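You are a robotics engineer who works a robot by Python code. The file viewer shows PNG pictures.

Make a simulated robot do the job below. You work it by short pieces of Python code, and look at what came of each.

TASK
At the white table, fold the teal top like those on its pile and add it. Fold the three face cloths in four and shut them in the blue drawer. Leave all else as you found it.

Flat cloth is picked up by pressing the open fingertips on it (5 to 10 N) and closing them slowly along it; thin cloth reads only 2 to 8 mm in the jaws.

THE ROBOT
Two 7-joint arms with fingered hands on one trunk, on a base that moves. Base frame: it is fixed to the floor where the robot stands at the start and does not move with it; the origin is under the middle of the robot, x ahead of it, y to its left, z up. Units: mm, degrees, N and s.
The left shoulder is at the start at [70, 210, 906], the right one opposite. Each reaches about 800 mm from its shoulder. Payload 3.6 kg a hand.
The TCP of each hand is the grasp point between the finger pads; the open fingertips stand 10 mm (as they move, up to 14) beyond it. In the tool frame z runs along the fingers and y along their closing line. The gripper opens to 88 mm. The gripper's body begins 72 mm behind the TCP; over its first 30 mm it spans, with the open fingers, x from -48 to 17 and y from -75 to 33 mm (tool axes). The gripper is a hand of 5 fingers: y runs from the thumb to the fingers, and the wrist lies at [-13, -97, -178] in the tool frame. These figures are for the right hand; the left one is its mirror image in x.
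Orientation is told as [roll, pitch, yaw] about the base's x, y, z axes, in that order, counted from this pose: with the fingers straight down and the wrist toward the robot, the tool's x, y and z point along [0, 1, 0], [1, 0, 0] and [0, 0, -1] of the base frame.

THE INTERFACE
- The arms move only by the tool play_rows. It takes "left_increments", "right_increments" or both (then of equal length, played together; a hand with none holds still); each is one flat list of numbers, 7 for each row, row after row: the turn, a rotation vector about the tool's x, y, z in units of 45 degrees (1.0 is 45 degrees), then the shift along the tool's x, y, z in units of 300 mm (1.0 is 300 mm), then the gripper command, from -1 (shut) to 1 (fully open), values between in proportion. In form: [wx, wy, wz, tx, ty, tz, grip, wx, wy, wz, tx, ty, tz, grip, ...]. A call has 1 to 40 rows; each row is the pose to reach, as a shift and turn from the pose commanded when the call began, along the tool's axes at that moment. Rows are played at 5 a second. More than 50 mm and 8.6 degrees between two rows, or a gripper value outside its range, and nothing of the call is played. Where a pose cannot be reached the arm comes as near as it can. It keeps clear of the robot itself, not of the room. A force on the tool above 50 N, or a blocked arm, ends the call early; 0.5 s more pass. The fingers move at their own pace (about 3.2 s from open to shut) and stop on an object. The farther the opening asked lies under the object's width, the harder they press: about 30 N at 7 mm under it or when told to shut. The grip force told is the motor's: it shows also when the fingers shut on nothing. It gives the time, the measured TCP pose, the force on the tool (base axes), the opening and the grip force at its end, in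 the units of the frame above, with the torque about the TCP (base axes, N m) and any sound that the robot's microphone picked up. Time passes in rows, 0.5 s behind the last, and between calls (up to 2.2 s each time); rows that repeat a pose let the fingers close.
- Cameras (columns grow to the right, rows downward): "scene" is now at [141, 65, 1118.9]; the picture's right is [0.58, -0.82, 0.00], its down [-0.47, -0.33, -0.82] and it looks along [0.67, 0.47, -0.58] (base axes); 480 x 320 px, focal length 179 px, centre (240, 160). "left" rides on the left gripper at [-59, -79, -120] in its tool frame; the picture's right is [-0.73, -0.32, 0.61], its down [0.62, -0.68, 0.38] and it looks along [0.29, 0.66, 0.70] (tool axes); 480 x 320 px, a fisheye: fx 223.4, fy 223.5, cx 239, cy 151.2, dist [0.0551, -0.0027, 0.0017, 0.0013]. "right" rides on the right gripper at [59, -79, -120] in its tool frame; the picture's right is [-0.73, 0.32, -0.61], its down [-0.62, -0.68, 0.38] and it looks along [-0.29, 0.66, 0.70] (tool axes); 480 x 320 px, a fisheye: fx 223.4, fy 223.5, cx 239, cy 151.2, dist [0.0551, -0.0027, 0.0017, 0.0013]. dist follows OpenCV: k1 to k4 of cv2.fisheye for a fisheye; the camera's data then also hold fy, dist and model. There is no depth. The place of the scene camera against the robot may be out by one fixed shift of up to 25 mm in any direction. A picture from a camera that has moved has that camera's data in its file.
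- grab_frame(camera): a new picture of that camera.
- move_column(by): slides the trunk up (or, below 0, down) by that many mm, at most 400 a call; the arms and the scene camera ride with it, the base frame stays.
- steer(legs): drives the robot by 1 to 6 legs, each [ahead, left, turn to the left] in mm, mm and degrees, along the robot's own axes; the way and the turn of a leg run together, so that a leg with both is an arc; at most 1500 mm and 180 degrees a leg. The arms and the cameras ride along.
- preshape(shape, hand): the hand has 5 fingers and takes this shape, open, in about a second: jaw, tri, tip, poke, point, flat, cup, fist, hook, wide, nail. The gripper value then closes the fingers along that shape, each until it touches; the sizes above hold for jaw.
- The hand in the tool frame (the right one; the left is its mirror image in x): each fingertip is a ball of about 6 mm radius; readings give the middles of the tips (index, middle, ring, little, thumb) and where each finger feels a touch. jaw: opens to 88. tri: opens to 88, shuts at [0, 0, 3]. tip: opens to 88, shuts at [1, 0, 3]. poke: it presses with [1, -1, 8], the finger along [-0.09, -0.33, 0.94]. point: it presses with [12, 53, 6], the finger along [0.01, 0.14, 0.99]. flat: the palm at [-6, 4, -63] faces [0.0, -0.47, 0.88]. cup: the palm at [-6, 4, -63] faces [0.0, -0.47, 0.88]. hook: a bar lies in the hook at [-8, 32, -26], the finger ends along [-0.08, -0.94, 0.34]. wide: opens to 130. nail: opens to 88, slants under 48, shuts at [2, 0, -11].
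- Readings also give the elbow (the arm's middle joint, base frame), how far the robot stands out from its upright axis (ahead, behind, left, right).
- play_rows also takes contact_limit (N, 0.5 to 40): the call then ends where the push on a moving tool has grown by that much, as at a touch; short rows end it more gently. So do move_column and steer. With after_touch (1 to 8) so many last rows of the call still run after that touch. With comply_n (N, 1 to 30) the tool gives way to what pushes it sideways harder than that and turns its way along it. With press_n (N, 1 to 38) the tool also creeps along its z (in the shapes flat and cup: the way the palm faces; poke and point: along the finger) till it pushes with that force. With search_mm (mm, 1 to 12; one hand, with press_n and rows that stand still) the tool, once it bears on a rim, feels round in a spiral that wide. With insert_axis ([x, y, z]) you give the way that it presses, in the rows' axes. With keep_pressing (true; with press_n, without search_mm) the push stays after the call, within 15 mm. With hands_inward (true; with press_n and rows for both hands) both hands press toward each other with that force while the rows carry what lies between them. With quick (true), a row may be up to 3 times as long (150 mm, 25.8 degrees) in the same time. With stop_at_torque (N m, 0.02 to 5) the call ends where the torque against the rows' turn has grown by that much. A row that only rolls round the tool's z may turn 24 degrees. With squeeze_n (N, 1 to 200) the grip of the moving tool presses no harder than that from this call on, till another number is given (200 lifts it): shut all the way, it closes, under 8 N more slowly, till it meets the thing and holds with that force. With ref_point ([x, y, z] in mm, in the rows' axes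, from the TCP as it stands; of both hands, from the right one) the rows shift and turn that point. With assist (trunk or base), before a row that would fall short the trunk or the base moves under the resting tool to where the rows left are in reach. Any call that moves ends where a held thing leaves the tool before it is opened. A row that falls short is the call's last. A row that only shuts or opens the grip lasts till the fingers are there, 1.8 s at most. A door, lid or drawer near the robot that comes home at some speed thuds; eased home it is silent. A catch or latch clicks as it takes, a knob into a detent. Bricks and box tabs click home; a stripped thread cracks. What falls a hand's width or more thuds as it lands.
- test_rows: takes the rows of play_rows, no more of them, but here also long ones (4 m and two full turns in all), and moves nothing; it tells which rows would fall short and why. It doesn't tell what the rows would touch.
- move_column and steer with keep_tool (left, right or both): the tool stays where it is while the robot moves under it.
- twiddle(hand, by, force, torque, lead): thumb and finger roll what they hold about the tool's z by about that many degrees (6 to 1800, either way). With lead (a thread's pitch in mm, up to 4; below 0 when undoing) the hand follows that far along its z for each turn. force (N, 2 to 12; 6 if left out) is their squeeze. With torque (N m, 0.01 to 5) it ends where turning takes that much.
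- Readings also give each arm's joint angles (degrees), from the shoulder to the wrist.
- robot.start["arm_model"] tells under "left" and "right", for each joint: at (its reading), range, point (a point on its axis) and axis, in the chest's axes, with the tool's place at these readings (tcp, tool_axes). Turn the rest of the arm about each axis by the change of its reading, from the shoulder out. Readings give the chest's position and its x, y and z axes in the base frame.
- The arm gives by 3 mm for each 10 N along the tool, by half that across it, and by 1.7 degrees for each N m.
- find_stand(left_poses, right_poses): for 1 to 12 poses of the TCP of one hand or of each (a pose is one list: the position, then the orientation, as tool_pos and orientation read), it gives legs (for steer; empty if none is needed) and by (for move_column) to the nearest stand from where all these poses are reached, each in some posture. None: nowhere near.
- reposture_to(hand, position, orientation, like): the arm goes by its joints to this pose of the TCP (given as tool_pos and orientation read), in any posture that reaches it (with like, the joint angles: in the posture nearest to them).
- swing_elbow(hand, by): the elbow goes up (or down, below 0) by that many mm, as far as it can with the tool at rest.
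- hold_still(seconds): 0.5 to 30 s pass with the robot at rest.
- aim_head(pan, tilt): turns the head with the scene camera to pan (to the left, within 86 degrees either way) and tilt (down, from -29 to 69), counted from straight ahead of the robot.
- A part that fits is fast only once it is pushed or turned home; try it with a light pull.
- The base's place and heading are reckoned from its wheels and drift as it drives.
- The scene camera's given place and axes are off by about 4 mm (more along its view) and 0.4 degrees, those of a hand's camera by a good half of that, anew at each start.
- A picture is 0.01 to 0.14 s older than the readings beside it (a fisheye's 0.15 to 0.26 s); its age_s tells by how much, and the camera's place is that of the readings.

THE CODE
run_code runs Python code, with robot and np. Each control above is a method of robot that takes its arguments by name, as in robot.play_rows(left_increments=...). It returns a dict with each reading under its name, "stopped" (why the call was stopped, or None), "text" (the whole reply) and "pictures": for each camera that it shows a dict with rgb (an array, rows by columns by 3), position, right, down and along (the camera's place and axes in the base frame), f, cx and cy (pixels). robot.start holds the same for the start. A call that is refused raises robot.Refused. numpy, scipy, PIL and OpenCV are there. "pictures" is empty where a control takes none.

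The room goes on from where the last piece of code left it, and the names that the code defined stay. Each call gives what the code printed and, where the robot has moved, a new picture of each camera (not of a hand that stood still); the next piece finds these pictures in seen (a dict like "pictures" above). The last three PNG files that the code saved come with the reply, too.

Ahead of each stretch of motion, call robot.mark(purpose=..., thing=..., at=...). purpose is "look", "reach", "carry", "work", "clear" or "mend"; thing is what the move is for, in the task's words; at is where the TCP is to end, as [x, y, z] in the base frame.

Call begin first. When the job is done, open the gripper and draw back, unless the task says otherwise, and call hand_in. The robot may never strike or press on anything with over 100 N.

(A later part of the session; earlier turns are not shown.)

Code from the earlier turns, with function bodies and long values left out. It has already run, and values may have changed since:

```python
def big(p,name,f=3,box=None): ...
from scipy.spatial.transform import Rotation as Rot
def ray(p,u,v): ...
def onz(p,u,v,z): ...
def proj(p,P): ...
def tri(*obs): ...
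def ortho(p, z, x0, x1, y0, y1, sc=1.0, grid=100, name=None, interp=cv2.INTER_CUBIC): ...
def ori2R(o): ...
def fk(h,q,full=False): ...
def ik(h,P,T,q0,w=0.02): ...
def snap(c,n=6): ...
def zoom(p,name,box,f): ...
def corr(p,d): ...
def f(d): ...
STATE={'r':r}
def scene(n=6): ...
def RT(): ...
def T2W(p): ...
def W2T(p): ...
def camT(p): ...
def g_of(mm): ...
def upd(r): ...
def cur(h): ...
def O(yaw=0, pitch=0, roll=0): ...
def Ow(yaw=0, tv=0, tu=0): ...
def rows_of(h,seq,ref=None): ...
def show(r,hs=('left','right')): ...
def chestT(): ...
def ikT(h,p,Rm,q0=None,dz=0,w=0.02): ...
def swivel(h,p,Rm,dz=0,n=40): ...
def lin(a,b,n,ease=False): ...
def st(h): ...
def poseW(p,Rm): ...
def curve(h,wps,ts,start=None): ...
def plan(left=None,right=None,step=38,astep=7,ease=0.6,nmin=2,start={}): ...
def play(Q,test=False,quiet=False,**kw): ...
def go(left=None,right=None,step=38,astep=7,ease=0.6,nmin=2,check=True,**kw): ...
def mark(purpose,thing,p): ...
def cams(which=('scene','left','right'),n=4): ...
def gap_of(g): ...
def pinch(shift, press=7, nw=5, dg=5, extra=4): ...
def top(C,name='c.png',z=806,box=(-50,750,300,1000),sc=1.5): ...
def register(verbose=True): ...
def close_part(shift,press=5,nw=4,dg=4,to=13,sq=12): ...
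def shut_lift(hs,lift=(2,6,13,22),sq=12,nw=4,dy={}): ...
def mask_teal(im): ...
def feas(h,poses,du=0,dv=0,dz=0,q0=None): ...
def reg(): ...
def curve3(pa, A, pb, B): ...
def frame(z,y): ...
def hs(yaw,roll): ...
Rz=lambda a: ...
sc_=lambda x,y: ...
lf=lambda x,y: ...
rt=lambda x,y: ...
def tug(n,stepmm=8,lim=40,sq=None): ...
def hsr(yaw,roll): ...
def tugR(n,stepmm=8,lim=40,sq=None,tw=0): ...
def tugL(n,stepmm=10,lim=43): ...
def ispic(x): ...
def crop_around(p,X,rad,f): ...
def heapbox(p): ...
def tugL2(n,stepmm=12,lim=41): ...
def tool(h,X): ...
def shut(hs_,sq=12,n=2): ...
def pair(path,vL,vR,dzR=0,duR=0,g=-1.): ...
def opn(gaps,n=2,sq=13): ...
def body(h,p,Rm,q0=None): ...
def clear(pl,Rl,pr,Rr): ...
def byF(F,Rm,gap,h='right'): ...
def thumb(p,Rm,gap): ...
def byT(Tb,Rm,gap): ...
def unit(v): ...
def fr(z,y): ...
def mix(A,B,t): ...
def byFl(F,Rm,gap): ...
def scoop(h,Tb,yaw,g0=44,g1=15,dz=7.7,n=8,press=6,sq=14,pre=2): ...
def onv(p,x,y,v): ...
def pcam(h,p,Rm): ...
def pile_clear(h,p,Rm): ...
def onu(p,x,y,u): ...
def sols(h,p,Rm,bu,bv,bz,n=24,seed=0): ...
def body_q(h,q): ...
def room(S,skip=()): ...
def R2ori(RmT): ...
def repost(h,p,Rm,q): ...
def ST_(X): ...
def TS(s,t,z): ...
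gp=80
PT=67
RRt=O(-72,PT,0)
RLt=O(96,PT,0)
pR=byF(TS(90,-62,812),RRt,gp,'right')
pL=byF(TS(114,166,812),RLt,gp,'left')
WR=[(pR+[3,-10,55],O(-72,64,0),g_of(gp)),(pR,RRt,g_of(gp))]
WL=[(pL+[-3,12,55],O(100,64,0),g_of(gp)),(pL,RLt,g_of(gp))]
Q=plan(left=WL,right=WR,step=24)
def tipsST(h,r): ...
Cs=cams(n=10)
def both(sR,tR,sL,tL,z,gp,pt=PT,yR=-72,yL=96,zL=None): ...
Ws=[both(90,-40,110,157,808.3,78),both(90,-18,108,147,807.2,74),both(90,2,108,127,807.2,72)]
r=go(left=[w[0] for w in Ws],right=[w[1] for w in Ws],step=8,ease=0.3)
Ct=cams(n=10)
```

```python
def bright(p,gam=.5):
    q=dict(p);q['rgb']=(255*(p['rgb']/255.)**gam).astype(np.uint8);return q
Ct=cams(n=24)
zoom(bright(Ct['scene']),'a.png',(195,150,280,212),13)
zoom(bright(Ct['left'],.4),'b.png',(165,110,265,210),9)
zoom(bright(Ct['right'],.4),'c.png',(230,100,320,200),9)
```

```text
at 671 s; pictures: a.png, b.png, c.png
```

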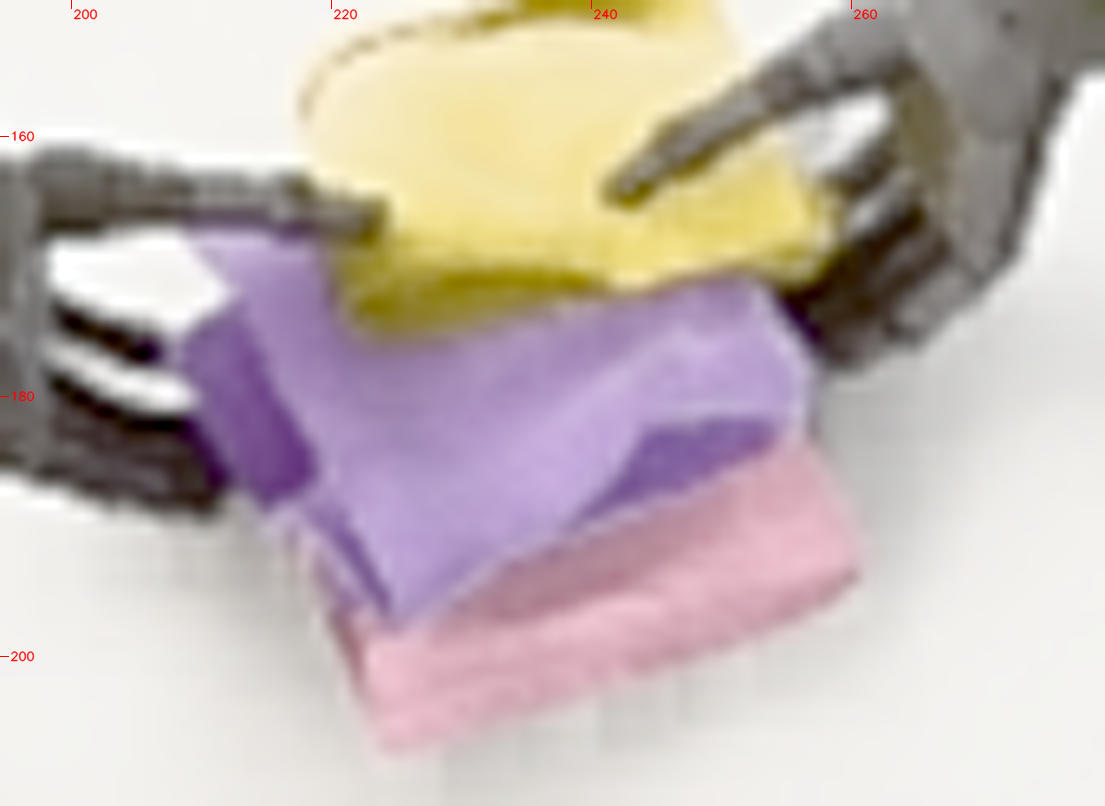

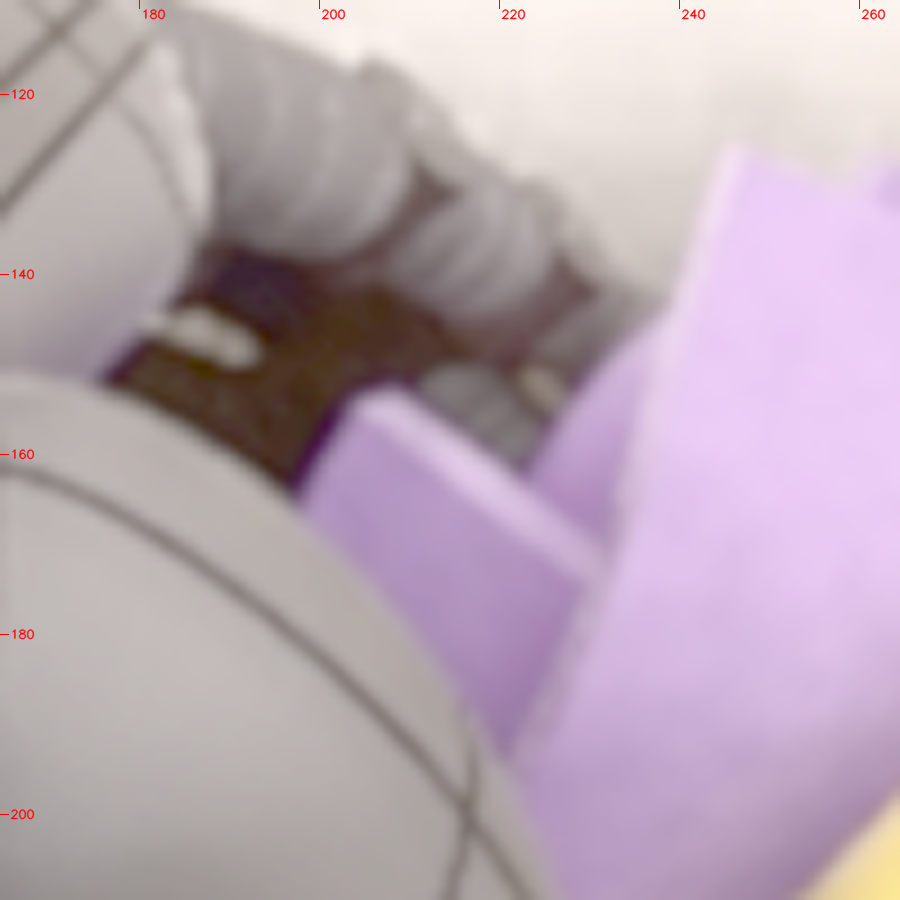

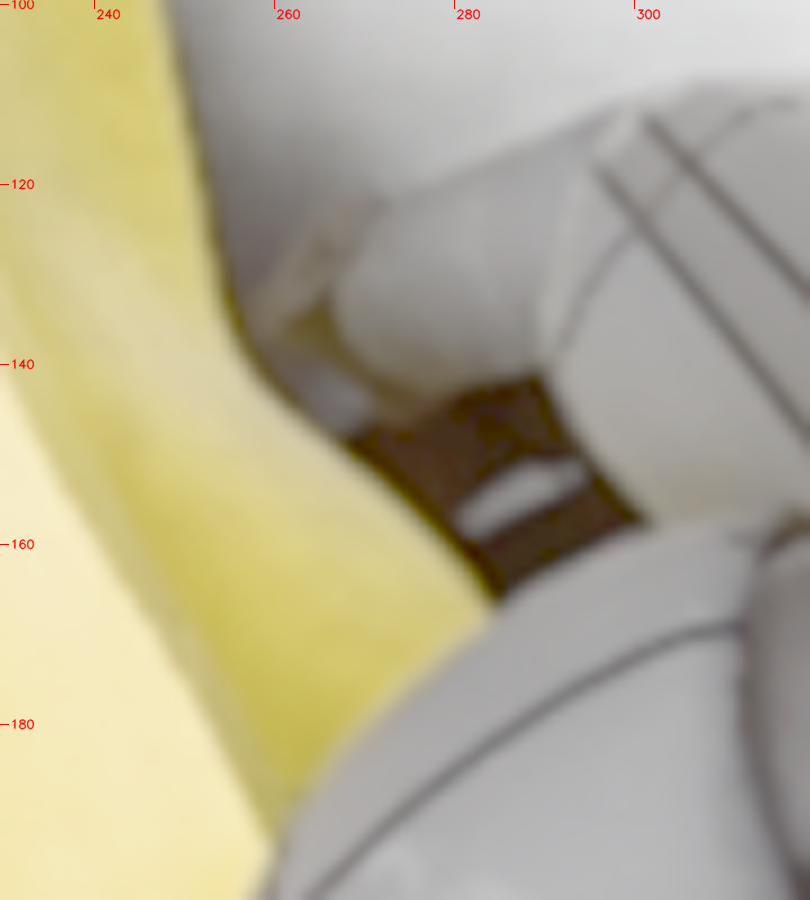

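```python
def pinch_pose(h,Tb,dt,zf,yaw):
    # thumb ball at Tb, fingertips dt further out and at height zf
    dz=Tb[2]-zf;s=np.hypot(dt,dz);Rm=O(yaw,np.degrees(np.arctan2(dz,dt)),0)
    return (np.array(Tb,float)-Rm@np.array([0,-s/2-.3,2.5]),Rm,g_of(s-12))
def rows2(specR,specL):
    return {'right':[pinch_pose('right',TS(*a[:3]),a[3],a[4],a[5]) for a in specR],'left':[pinch_pose('left',TS(*a[:3]),a[3],a[4],a[5]) for a in specL]}
sR=[(93,27,877,32,811,-72),(93,27,879,40,809,-72),(93,31,877,50,808,-71),(92,37,872,60,807.5,-70),(92,42,865,66,807,-69),(92,42,859,66,806.5,-69)]
sL=[(103,97,885,38,809.5,98),(103,96,882,45,808.5,100),(104,94,877,53,808,102),(104,91,871,60,807.5,104),(104,88,864,65,807,104),(104,88,858,65,806.5,104)]
Q=rows2(sR,sL)
for h in Q: print(h,[round(gap_of(x[2]),1) for x in Q[h]],[round(np.degrees(np.arcsin(-x[1][2,1]))) for x in Q[h]],feas(h,[x[:2] for x in Q[h]]))
print([clear(a[0],a[1],b[0],b[1])[:2] for a,b in zip(Q['left'],Q['right'])])
```

```text
right [61.3, 68.6, 73.2, 76.1, 75.9, 72.3] [64, 60, 54, 47, 41, 39] [(0, 0, 92, 25), (0, 0, 94, 23), (0, 0, 95, 21), (0, 0, 96, 17), (0, 0, 96, 14), (0, 0, 96, 13)]
left [72.5, 74.2, 75.0, 75.4, 74.5, 70.9] [63, 59, 52, 47, 41, 38] [(0, 0, 114, 20), (0, 0, 115, 14), (0, 0, 115, 8), (0, 0, 114, 2), (0, 0, 112, 2), (0, 0, 111, 2)]
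[(85, (2, 2)), (88, (2, 2)), (85, (2, 2)), (80, (2, 2)), (72, (2, 2)), (70, (2, 2))]
at 671 s; pictures: none, as the robot has not moved
```

```python
def pose_g(h,Tb,g,zf,yaw):
    s=g+12;dz=Tb[2]-zf;Rm=O(yaw,np.degrees(np.arcsin(dz/s)),0)
    return (np.array(Tb,float)-Rm@np.array([0,-s/2-.3,2.5]),Rm,g_of(g))
def rows3(specR,specL):
    return {'right':[pose_g('right',TS(*a[:3]),a[3],a[4],a[5]) for a in specR],'left':[pose_g('left',TS(*a[:3]),a[3],a[4],a[5]) for a in specL]}
sR=[(93,27,877,61,811,-72),(93,27,878,67,809,-72),(93,31,877,73,808,-71),(92,37,872,73,807.5,-70),(92,42,865,73,807,-69),(92,44,859,73,806.5,-69)]
sL=[(103,97,884,73,809.5,98),(103,96,881,73,808.5,100),(104,94,876,73,808,101),(104,91,871,73,807.5,102),(104,88,864,73,807,102),(104,86,859,73,806.5,102)]
Q=rows3(sR,sL);ok=play(Q,test=True)
if ok:
    mark('reach','three face cloths',Q['right'][-1][0])
    r=play(Q,squeeze_n=10)
    print(tipsST('right',r));print(tipsST('left',r))
    Cu=cams(n=12)
    zoom(bright(Cu['right'],.7),'a.png',(80,80,330,310),4)
    zoom(bright(Cu['left'],.7),'b.png',(170,90,420,310),4)
    zoom(bright(Cu['scene'],.7),'c.png',(180,130,290,220),9)
```

```text
TEST 6 ['every row is in reach']
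r [164.3 658.  835.3] [6.3611093629270335e-15, 38.099999999999994, -61.300000000000004] F [ 1.9 -1.1  0.3] gap 74.0 0.0 q [83, 27, -109, 98, -99, 68, -38]
l [140.3 768.8 835. ] [-0.3999999999999942, 38.29999999999998, 109.60000000000001] F [-2.9 -1.7  7.8] gap 72.4 0.1 q [67, 38, -92, 111, -113, 80, -1]
t 672.7 chest z 1190.7 left_touch: [[-8.6, 44.7, 8.5], [6.8, 43.5, 10.2], -, -, -] | right_touch: [[9.3, 45.8, 9.0], -, -, -, -] | left joints allow a turn about the tool's z of: [60.0, -350.0] | right joints allow a turn about the tool's z of: [70.0, -190.0] | stops so far: 2, the hardest at 67 N
[[97.0, -23.0, 807.0], [84.0, -23.0, 807.0], [69.0, -26.0, 809.0], [56.0, -33.0, 820.0], [92.0, 43.0, 859.0]]
[[119.0, 147.0, 807.0], [105.0, 153.0, 807.0], [92.0, 157.0, 808.0], [81.0, 167.0, 818.0], [103.0, 84.0, 861.0]]
at 673 s; pictures: scene, right, left, a.png, b.png, c.png
```

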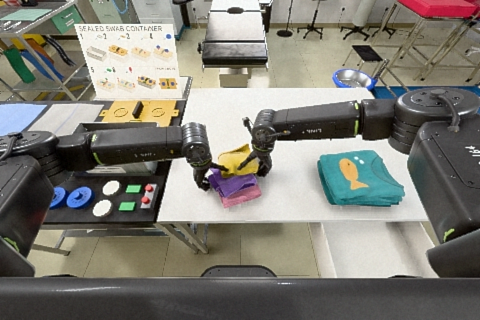

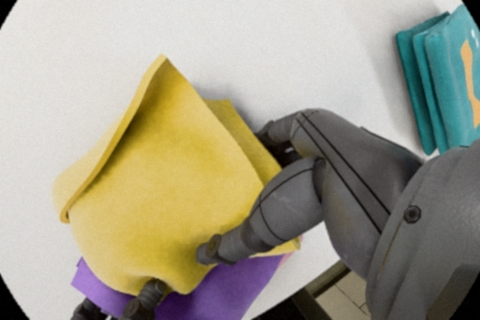

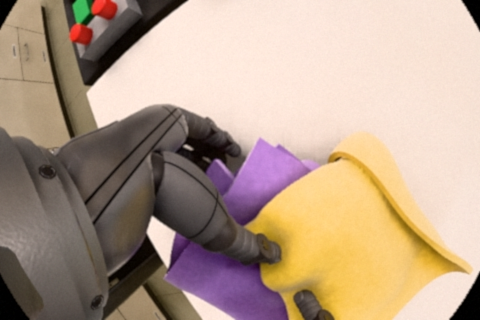

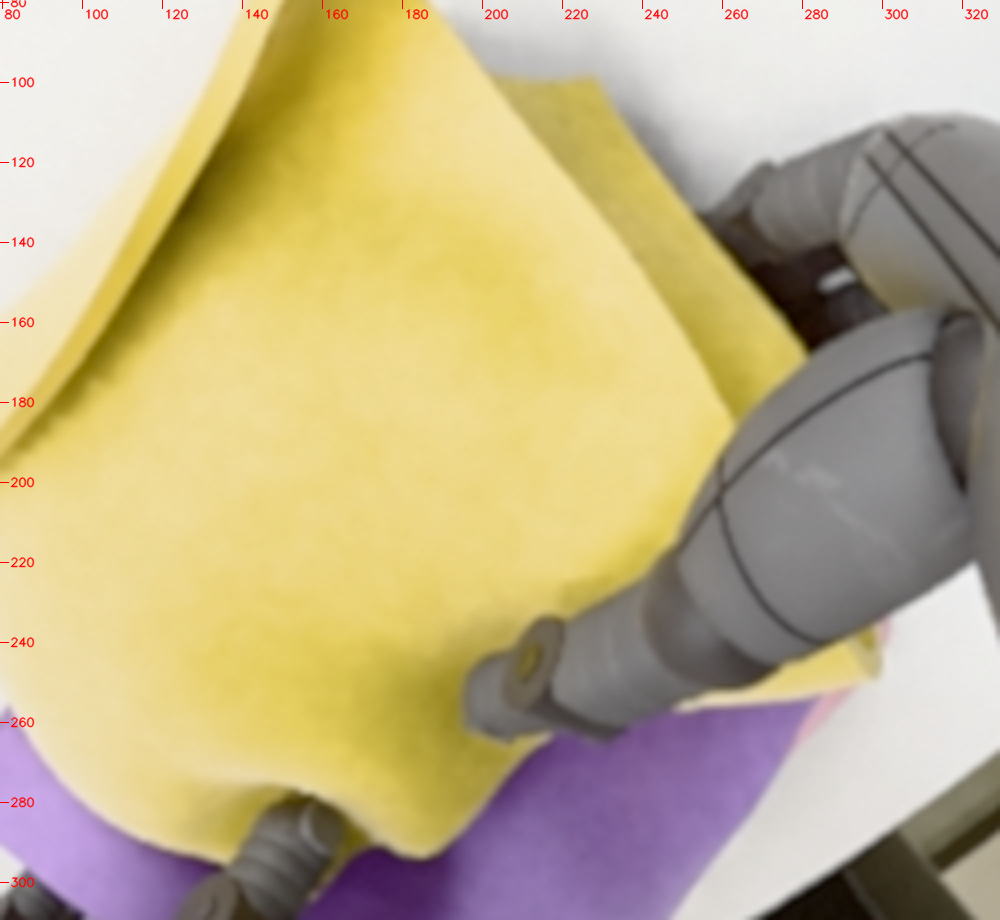

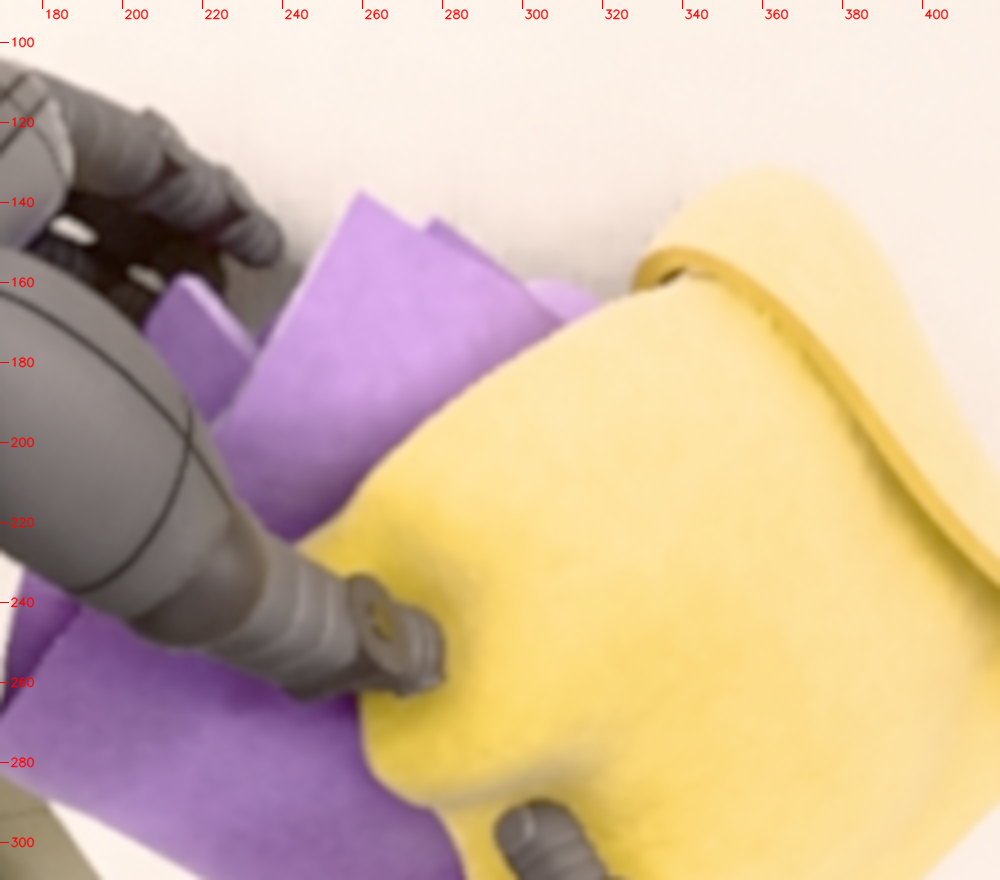

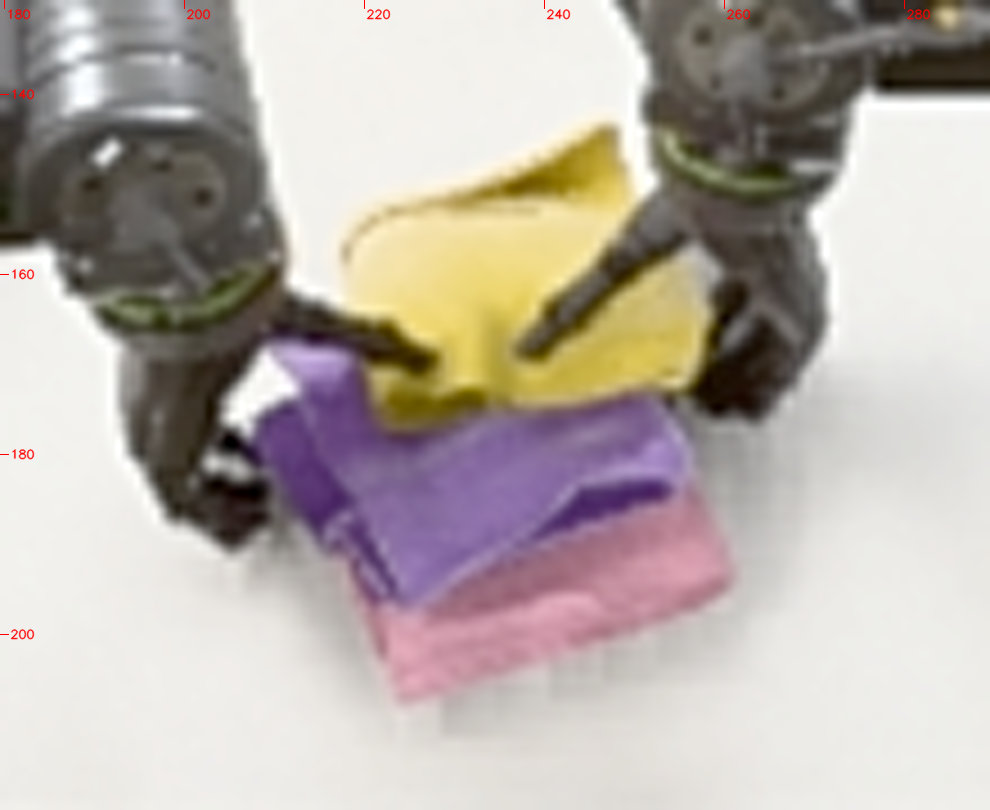

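```python
seq=[(68,806.4,859),(63,806.4,858.5),(58,806.4,858.5),(53,806.6,858.5),(49,807.6,858.5),(45,809,858),(41,810.3,857.5),(41,810.3,857.5)]
sR=[(92,44,zt,g,zf,-69) for g,zf,zt in seq];sL=[(104,86,zt,g,zf,102) for g,zf,zt in seq]
Q=rows3(sR,sL);ok=play(Q,test=True)
print([clear(a[0],a[1],b[0],b[1])[0] for a,b in zip(Q['left'],Q['right'])])
if ok:
    mark('reach','three face cloths',Q['right'][-1][0])
    r=play(Q,squeeze_n=8)
    print(tipsST('right',r));print(tipsST('left',r))
    Cv=cams(n=12)
    zoom(bright(Cv['right'],.7),'a.png',(80,40,330,310),4)
    zoom(bright(Cv['left'],.7),'b.png',(170,70,420,310),4)
    zoom(bright(Cv['scene'],.7),'c.png',(180,130,290,220),9)
```

```text
TEST 8 ['every row is in reach']
[63, 59, 56, 52, 50, 48, 46, 46]
r [157.2 677.9 834.1] [0.10000000000000014, 62.70000000000002, -61.09999999999999] F [ 2.5 -3.8 -0.5] gap 35.3 1.2 q [72, 34, -100, 92, -83, 56, -60]
l [144.6 751.6 834.8] [0.39999999999998787, 62.29999999999999, 110.2] F [-6.1  5.  11.4] gap 41.6 0.1 q [61, 47, -91, 113, -113, 52, -10]
t 675.0 chest z 1190.6 left_touch: [-, [9.0, 41.4, -3.0], -, -, -] | left joints allow a turn about the tool's z of: [40.0, -320.0] | right joints allow a turn about the tool's z of: [50.0, -60.0] | stops so far: 2, the hardest at 67 N
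[[98.0, 22.0, 812.0], [83.0, 22.0, 814.0], [70.0, 21.0, 818.0], [58.0, 11.0, 823.0], [93.0, 44.0, 855.0]]
[[113.0, 112.0, 810.0], [99.0, 111.0, 812.0], [87.0, 118.0, 810.0], [75.0, 130.0, 815.0], [105.0, 87.0, 860.0]]
at 675 s; pictures: scene, right, left, a.png, b.png, c.png
```

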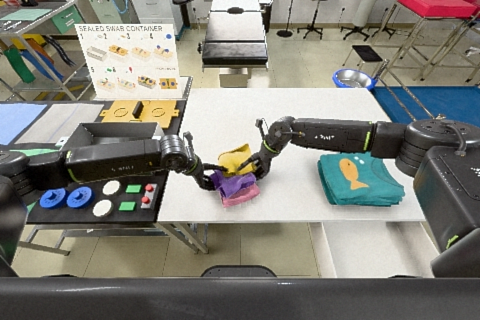

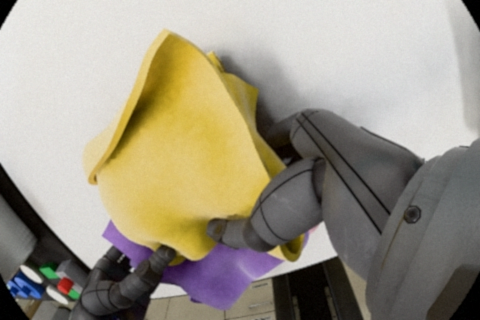

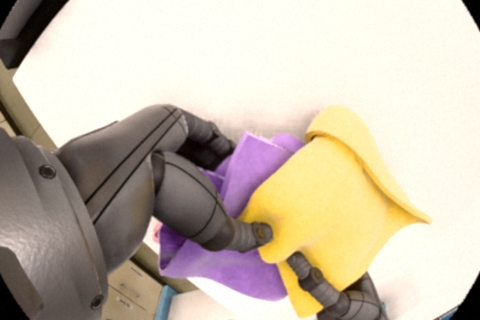

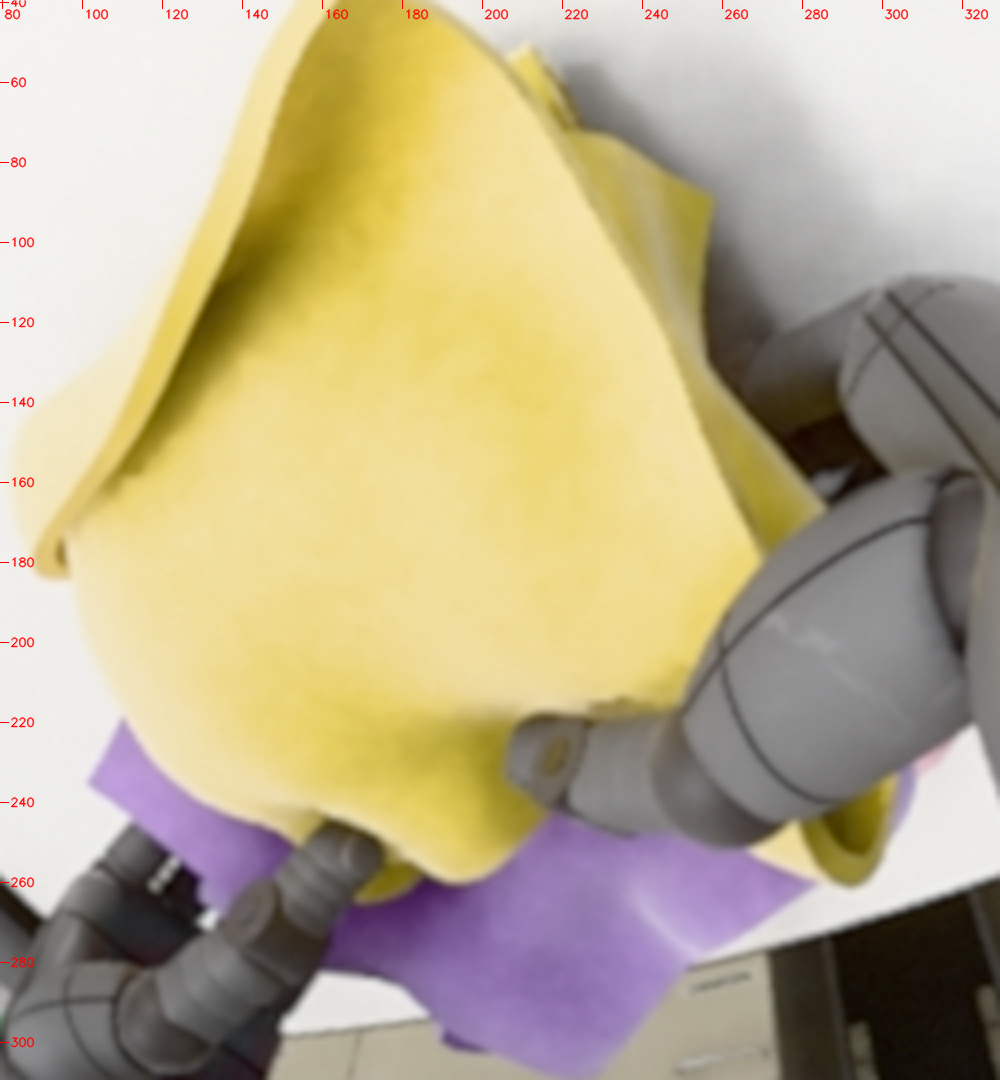

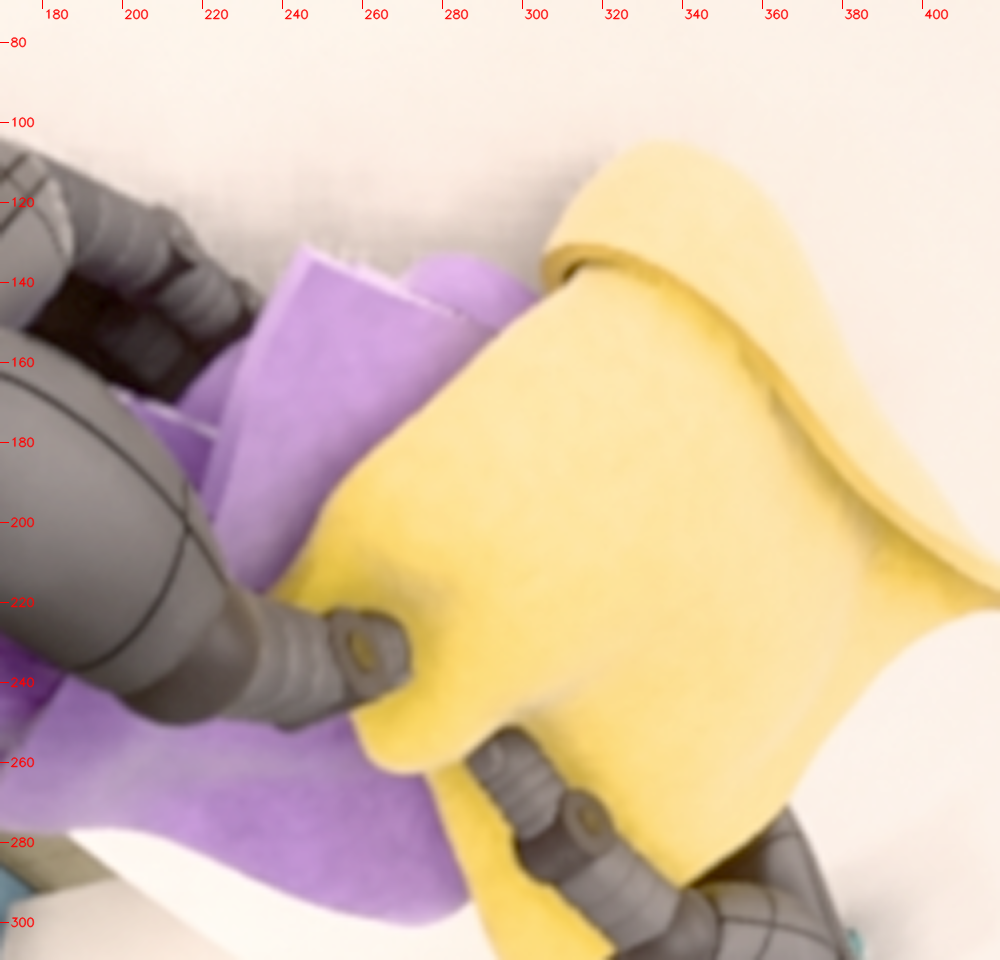

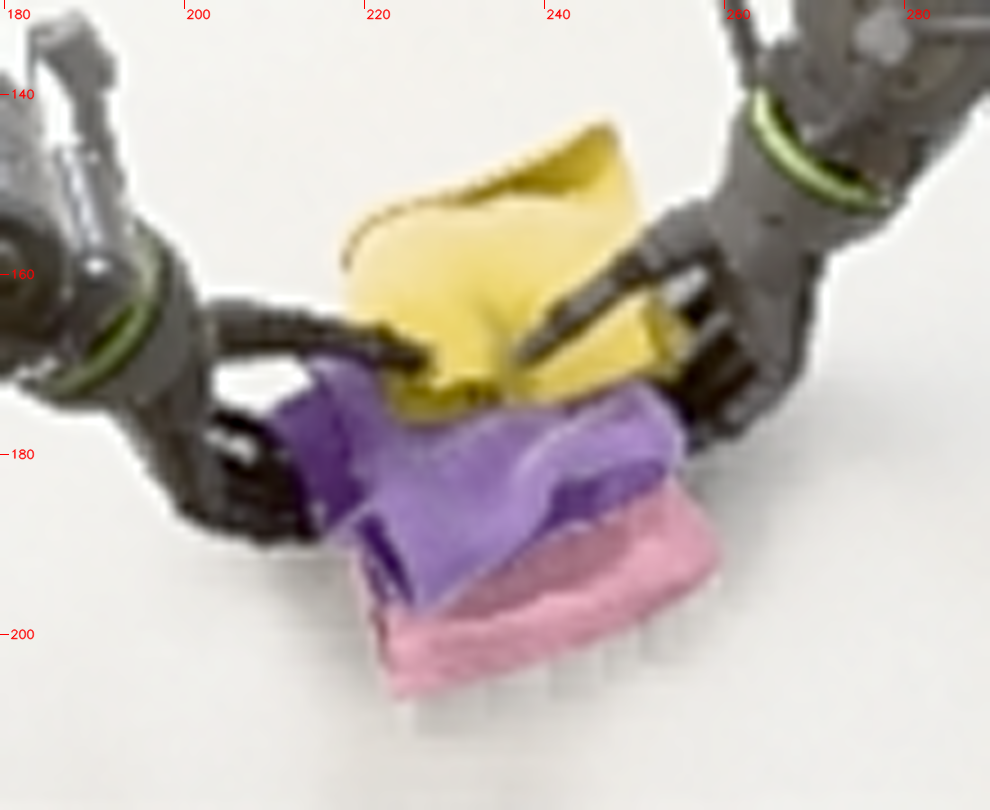

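```python
pl,Rl=cur('left');pr,Rr=cur('right')
zs=[1,2,3,3,6,12,22,34,46]
Q={'left':[(pl+[0,0,z],Rl,-1) for z in zs],'right':[(pr+[0,0,z],Rr,-1) for z in zs]}
ok=play(Q,test=True)
mark('carry','three face cloths',pr+[0,0,46])
r=play(Q,squeeze_n=7)
print(r['stopped']);print(tipsST('right',r));print(tipsST('left',r))
Cw=cams(n=12)
zoom(bright(Cw['right'],.7),'a.png',(60,20,330,320),3)
zoom(bright(Cw['left'],.7),'b.png',(150,50,450,320),3)
zoom(bright(Cw['scene'],.7),'c.png',(180,120,290,220),9)
```

```text
TEST 9 ['every row is in reach']
l [145.  750.5 878.6] [0.19999999999998755, 62.80000000000001, 109.99999999999999] F [-6.5  1.4  1.7] gap 16.9 1.7 q [65, 49, -88, 118, -109, 57, -8]
r [157.5 678.4 879.2] [0.2000000000000003, 62.70000000000002, -60.999999999999986] F [ 3.  -2.6 -1.9] gap 29.2 6.9 q [77, 36, -98, 97, -81, 60, -57]
t 677.5 chest z 1190.5 left joints allow a turn about the tool's z of: [50.0, -310.0] | right joints allow a turn about the tool's z of: [50.0, -70.0] | stops so far: 2, the hardest at 67 N
None
[[98.0, 23.0, 860.0], [83.0, 24.0, 861.0], [70.0, 22.0, 864.0], [56.0, 13.0, 868.0], [93.0, 43.0, 898.0]]
[[112.0, 100.0, 871.0], [97.0, 101.0, 873.0], [84.0, 103.0, 877.0], [72.0, 115.0, 882.0], [103.0, 82.0, 910.0]]
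at 680 s; pictures: scene, right, left, a.png, b.png, c.png
```

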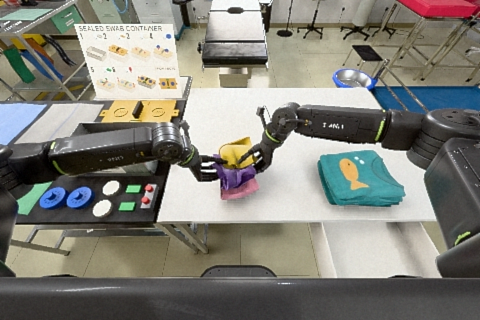

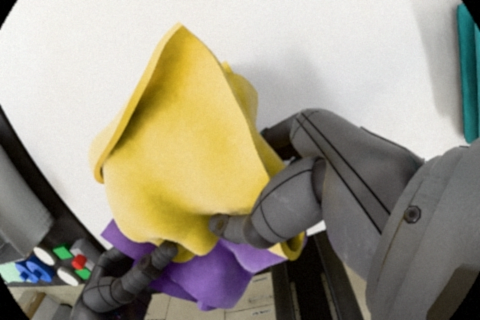

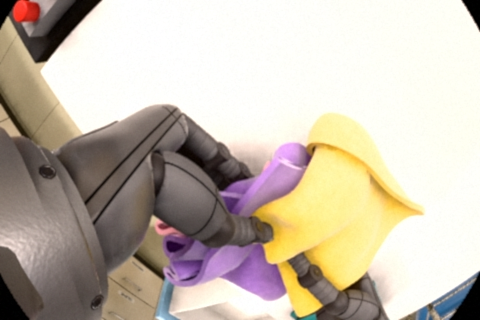

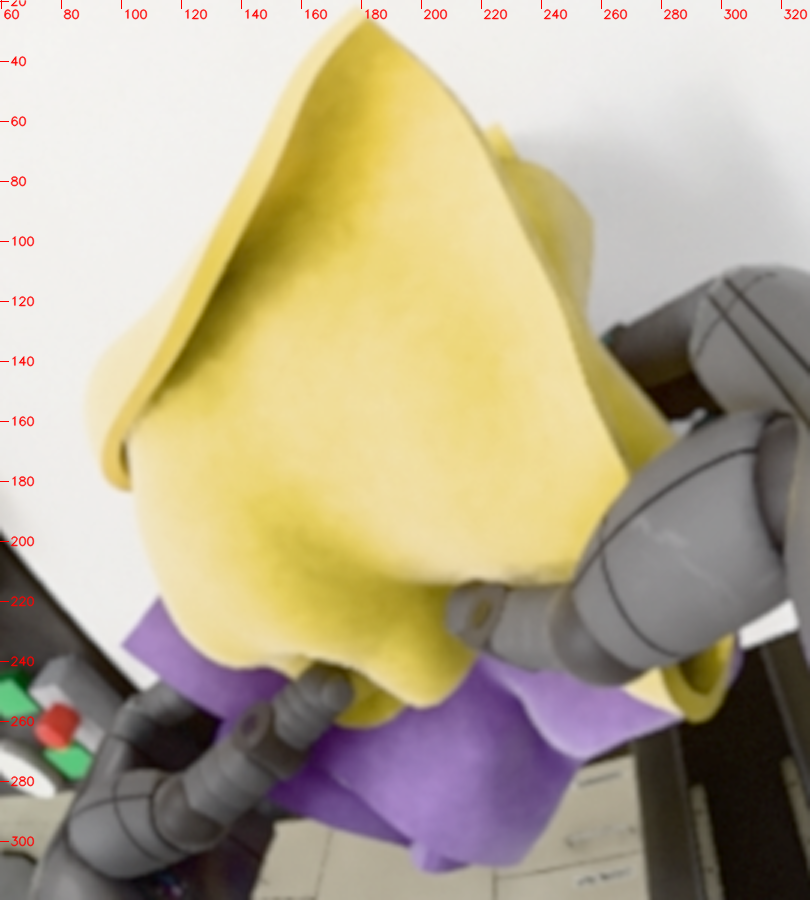

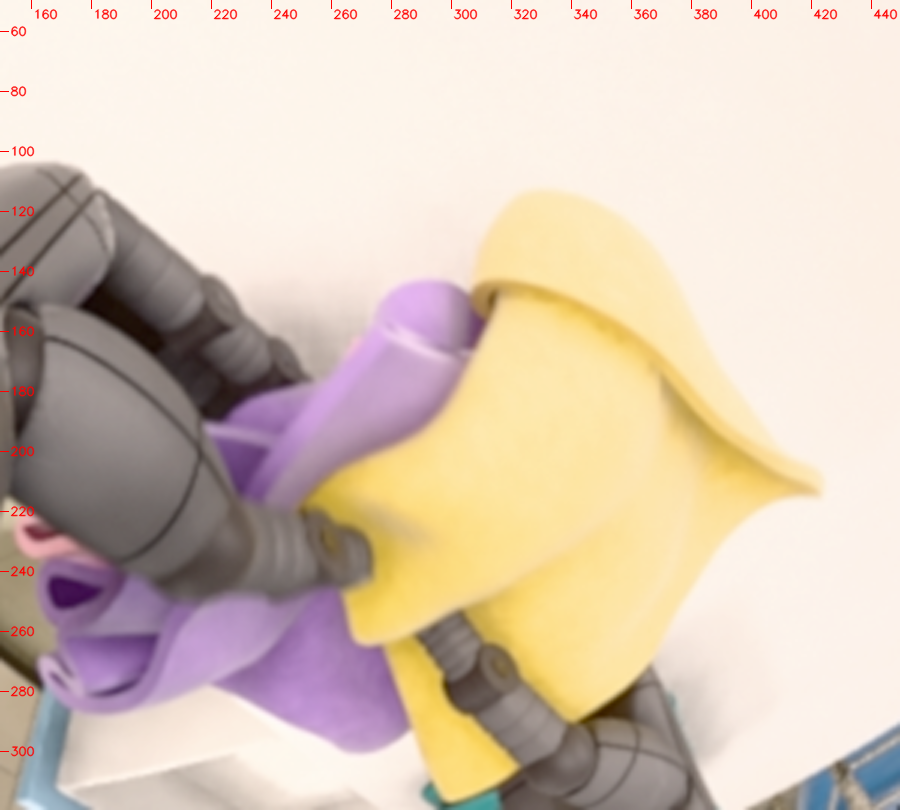

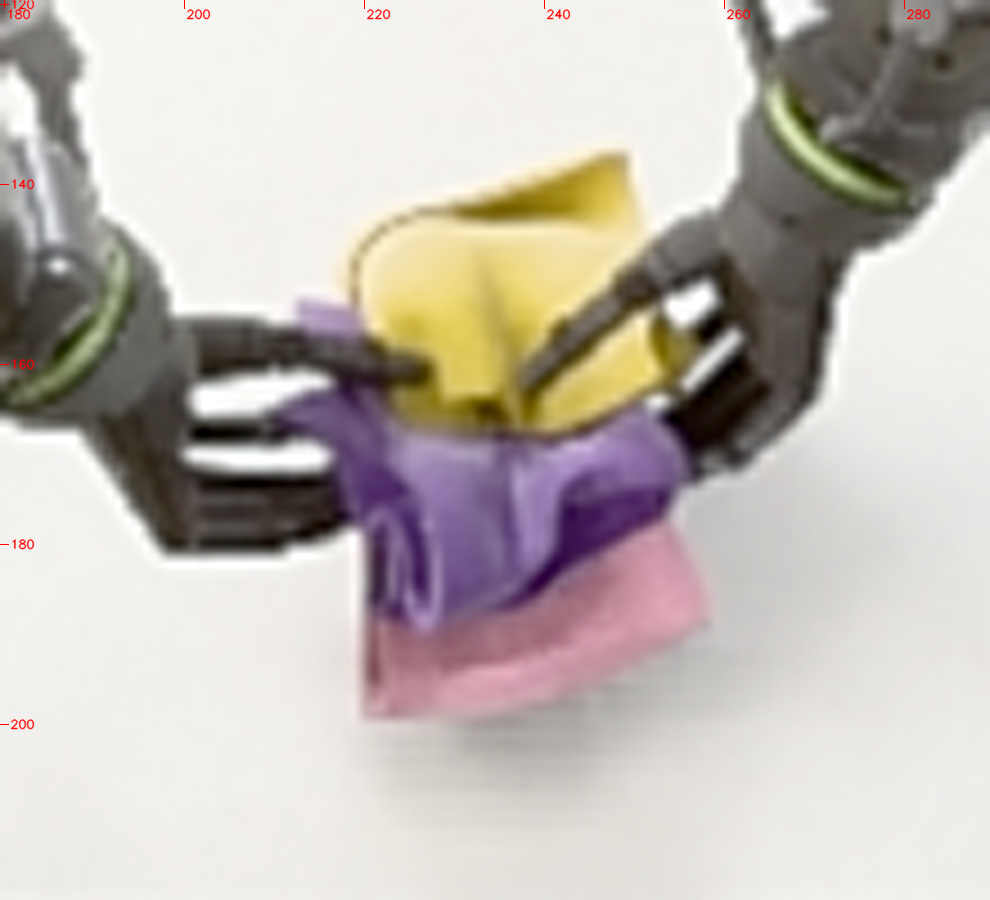

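```python
import inspect
P=cams()
zoom(P['scene'],'s.png',(120,80,360,260),4)
zoom(P['left'],'l.png',(0,0,480,320),2)
zoom(P['right'],'r.png',(0,0,480,320),2)
r=STATE['r'];show(r);print(r['text'])
```

```text
l [145.  750.5 878.6] [0.19999999999998755, 62.80000000000001, 109.99999999999999] F [-6.5  1.4  1.7] gap 16.9 1.7 q [65, 49, -88, 118, -109, 57, -8]
r [157.5 678.4 879.2] [0.2000000000000003, 62.70000000000002, -60.999999999999986] F [ 3.  -2.6 -1.9] gap 29.2 6.9 q [77, 36, -98, 97, -81, 60, -57]
t 677.5 chest z 1190.5 left joints allow a turn about the tool's z of: [50.0, -310.0] | right joints allow a turn about the tool's z of: [50.0, -70.0] | stops so far: 2, the hardest at 67 N
time_s: 677.5
left_tool_pos: [598.4, 957.7, 878.6]
left_orientation: [0.2, 62.8, 110.0]
left_wrist_force: [-6.6, 0.5, 1.7]
left_moment: [0.46, -0.49, 0.37]
left_finger_gap: 16.9
left_finger_force: 1.7
left_shape: jaw
left_fingertips: [[-5.0, 6.3, 3.6], [10.2, 4.4, 4.1], [22.5, 0.4, 1.9], [36.3, 0.5, -9.3], [0.7, -36.9, 2.8]]
left_joint angles: [64.9, 49.2, -88.3, 117.8, -109.1, 56.9, -8.3]
left_elbow: [391.0, 1304.0, 1097.0]
right_tool_pos: [620.6, 888.0, 879.2]
right_orientation: [0.2, 62.7, -61.0]
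right_wrist_force: [3.3, -2.2, -1.9]
right_moment: [0.1, 0.28, 0.14]
right_finger_gap: 29.2
right_finger_force: 6.9
right_shape: jaw
right_fingertips: [[5.3, 20.3, 3.0], [-9.7, 19.3, 3.3], [-22.7, 16.6, 0.5], [-36.3, 17.1, -9.9], [0.7, -22.4, 3.4]]
right_joint angles: [76.6, 35.8, -97.9, 97.0, -81.2, 60.0, -56.8]
right_elbow: [540.0, 526.0, 1125.0]
left joints allow a turn about the tool's z of: [50.0, -310.0]
right joints allow a turn about the tool's z of: [50.0, -70.0]
trunk travel left (down, up): [-727.0, 213.0]
robot x, y, heading: [174.4, 850.6, 6.7]
stands out: [560.0, 270.0, 490.0, 430.0]
chest position: [175.1, 852.1, 1190.5]
chest axes: [[0.993, 0.118, -0.0031], [-0.118, 0.993, -0.0002], [0.003, 0.0006, 1.0]]
head pan, tilt: [-0.1, 54.9]
stops so far: 2, the hardest at 67 N
at 680 s; pictures: s.png, l.png, r.png
```

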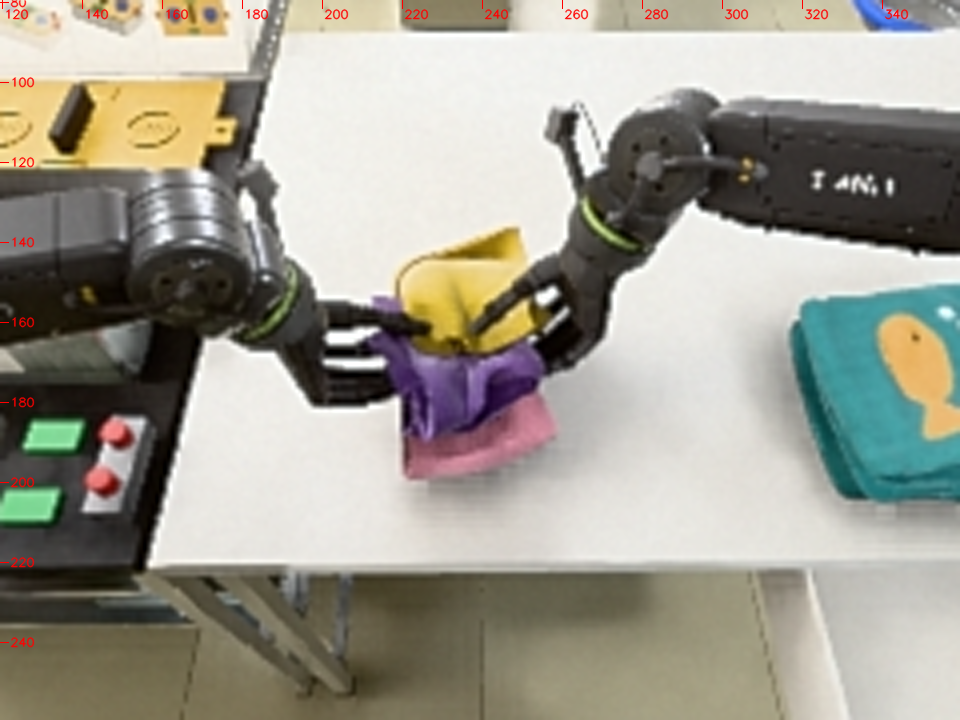

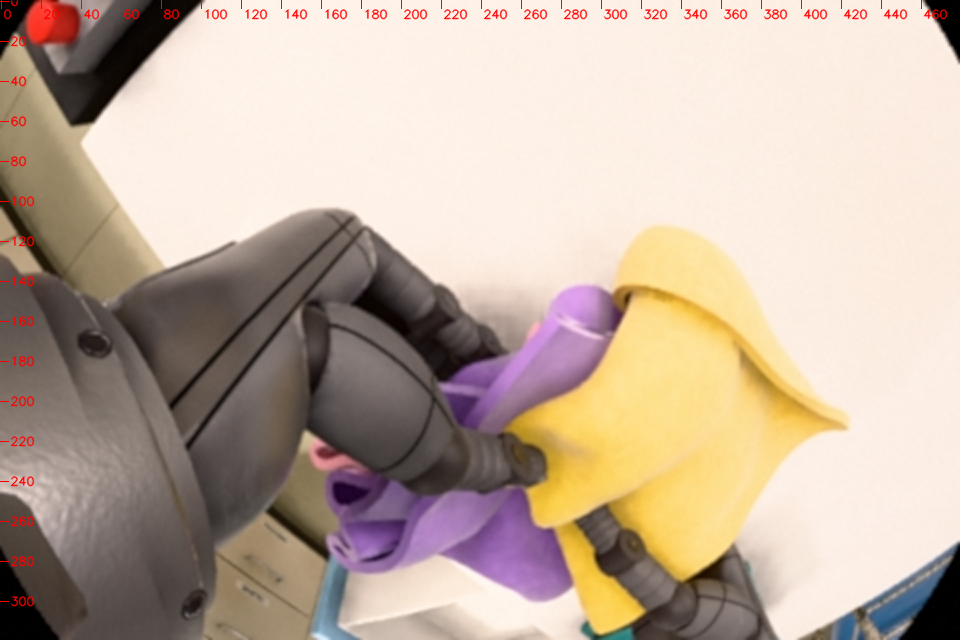

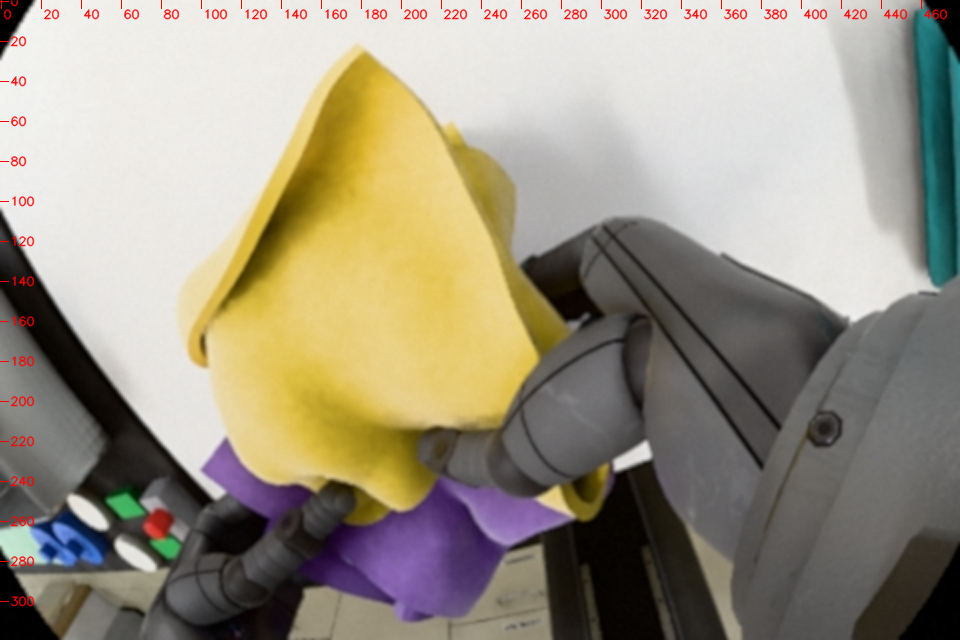

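```python
WALL={'L':((-290,410,630),(150,422,741)),'R':((-290,68,630),(150,80,741)),'F':((-298,50,620),(-272,442,772)),'table':((0,-5,775),(700,2200,802))}
def hand_sph(h,p,Rm):
    s=1 if h=='right' else -1
    return [(np.array(p)+Rm@np.array([s*x,y,z]),rad) for x,y,z,rad in [(5,45,-35,11),(-36,45,-45,11),(5,35,-60,12),(-36,35,-65,12),(3,19,-88,14),(-34,19,-88,14),(-5,0,-100,30),(-30,0,-100,26),(-10,-45,-115,40),(-13,-70,-145,38),(-13,-97,-178,48),(59,-79,-120,24)]]
def wall(S):
    return {k:round(min(np.linalg.norm(x-np.clip(x,lo,hi))-r_ for x,r_ in S)) for k,(lo,hi) in WALL.items()}
def Rz(a): return Rot.from_euler('z',a,degrees=True).as_matrix()
pl0,Rl0=cur('left');pr0,Rr0=cur('right');C0=(pl0+pr0)/2
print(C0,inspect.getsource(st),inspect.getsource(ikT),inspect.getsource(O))
c,A=chestT();print(c,np.degrees(np.arctan2(A[1,0],A[0,0])))
for al in (0,-8,-16,-21):
  for dp in (0,-6):
    out=[]
    for h,p,Rm,yaw in (('left',pl0,Rl0,102),('right',pr0,Rr0,-69)):
        p2=Rz(al)@(p-C0)+[-135,245,678];R2=O(yaw+al,62.7+dp,0)
        out.append((wall(hand_sph(h,p2,R2)),feas(h,[(p2,R2)],-560-c[0],245-c[1],1065-c[2])))
    print(al,dp,out)
```

```text
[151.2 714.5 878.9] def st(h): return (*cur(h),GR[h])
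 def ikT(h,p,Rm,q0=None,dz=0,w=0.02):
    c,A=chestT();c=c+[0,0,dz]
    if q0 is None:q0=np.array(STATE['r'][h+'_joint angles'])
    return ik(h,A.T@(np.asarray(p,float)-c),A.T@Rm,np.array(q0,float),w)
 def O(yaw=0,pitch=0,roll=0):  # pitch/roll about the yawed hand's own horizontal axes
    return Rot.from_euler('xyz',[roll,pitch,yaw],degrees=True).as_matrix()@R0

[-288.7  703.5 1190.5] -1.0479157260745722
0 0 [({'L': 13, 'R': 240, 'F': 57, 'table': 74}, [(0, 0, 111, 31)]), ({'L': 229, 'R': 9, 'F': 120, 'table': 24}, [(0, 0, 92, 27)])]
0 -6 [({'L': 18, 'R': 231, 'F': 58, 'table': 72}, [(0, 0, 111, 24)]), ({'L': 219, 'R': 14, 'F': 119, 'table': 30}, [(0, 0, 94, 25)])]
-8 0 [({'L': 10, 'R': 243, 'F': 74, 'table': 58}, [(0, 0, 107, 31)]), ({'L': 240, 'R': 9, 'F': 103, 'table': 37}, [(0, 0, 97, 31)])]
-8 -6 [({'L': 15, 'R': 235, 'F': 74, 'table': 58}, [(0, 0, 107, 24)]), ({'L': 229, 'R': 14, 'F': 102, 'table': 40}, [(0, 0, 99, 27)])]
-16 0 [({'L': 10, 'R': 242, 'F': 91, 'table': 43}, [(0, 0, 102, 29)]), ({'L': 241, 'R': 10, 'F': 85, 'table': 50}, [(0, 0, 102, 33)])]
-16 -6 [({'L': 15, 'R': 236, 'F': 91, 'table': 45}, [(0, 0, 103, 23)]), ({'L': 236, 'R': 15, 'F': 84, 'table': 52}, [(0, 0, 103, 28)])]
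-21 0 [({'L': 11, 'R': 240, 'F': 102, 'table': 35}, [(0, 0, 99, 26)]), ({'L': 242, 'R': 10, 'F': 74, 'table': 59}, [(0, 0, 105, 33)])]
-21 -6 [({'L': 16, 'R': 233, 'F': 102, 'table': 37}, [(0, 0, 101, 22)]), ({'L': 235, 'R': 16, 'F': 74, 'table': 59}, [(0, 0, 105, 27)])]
at 680 s; pictures: none, as the robot has not moved
```

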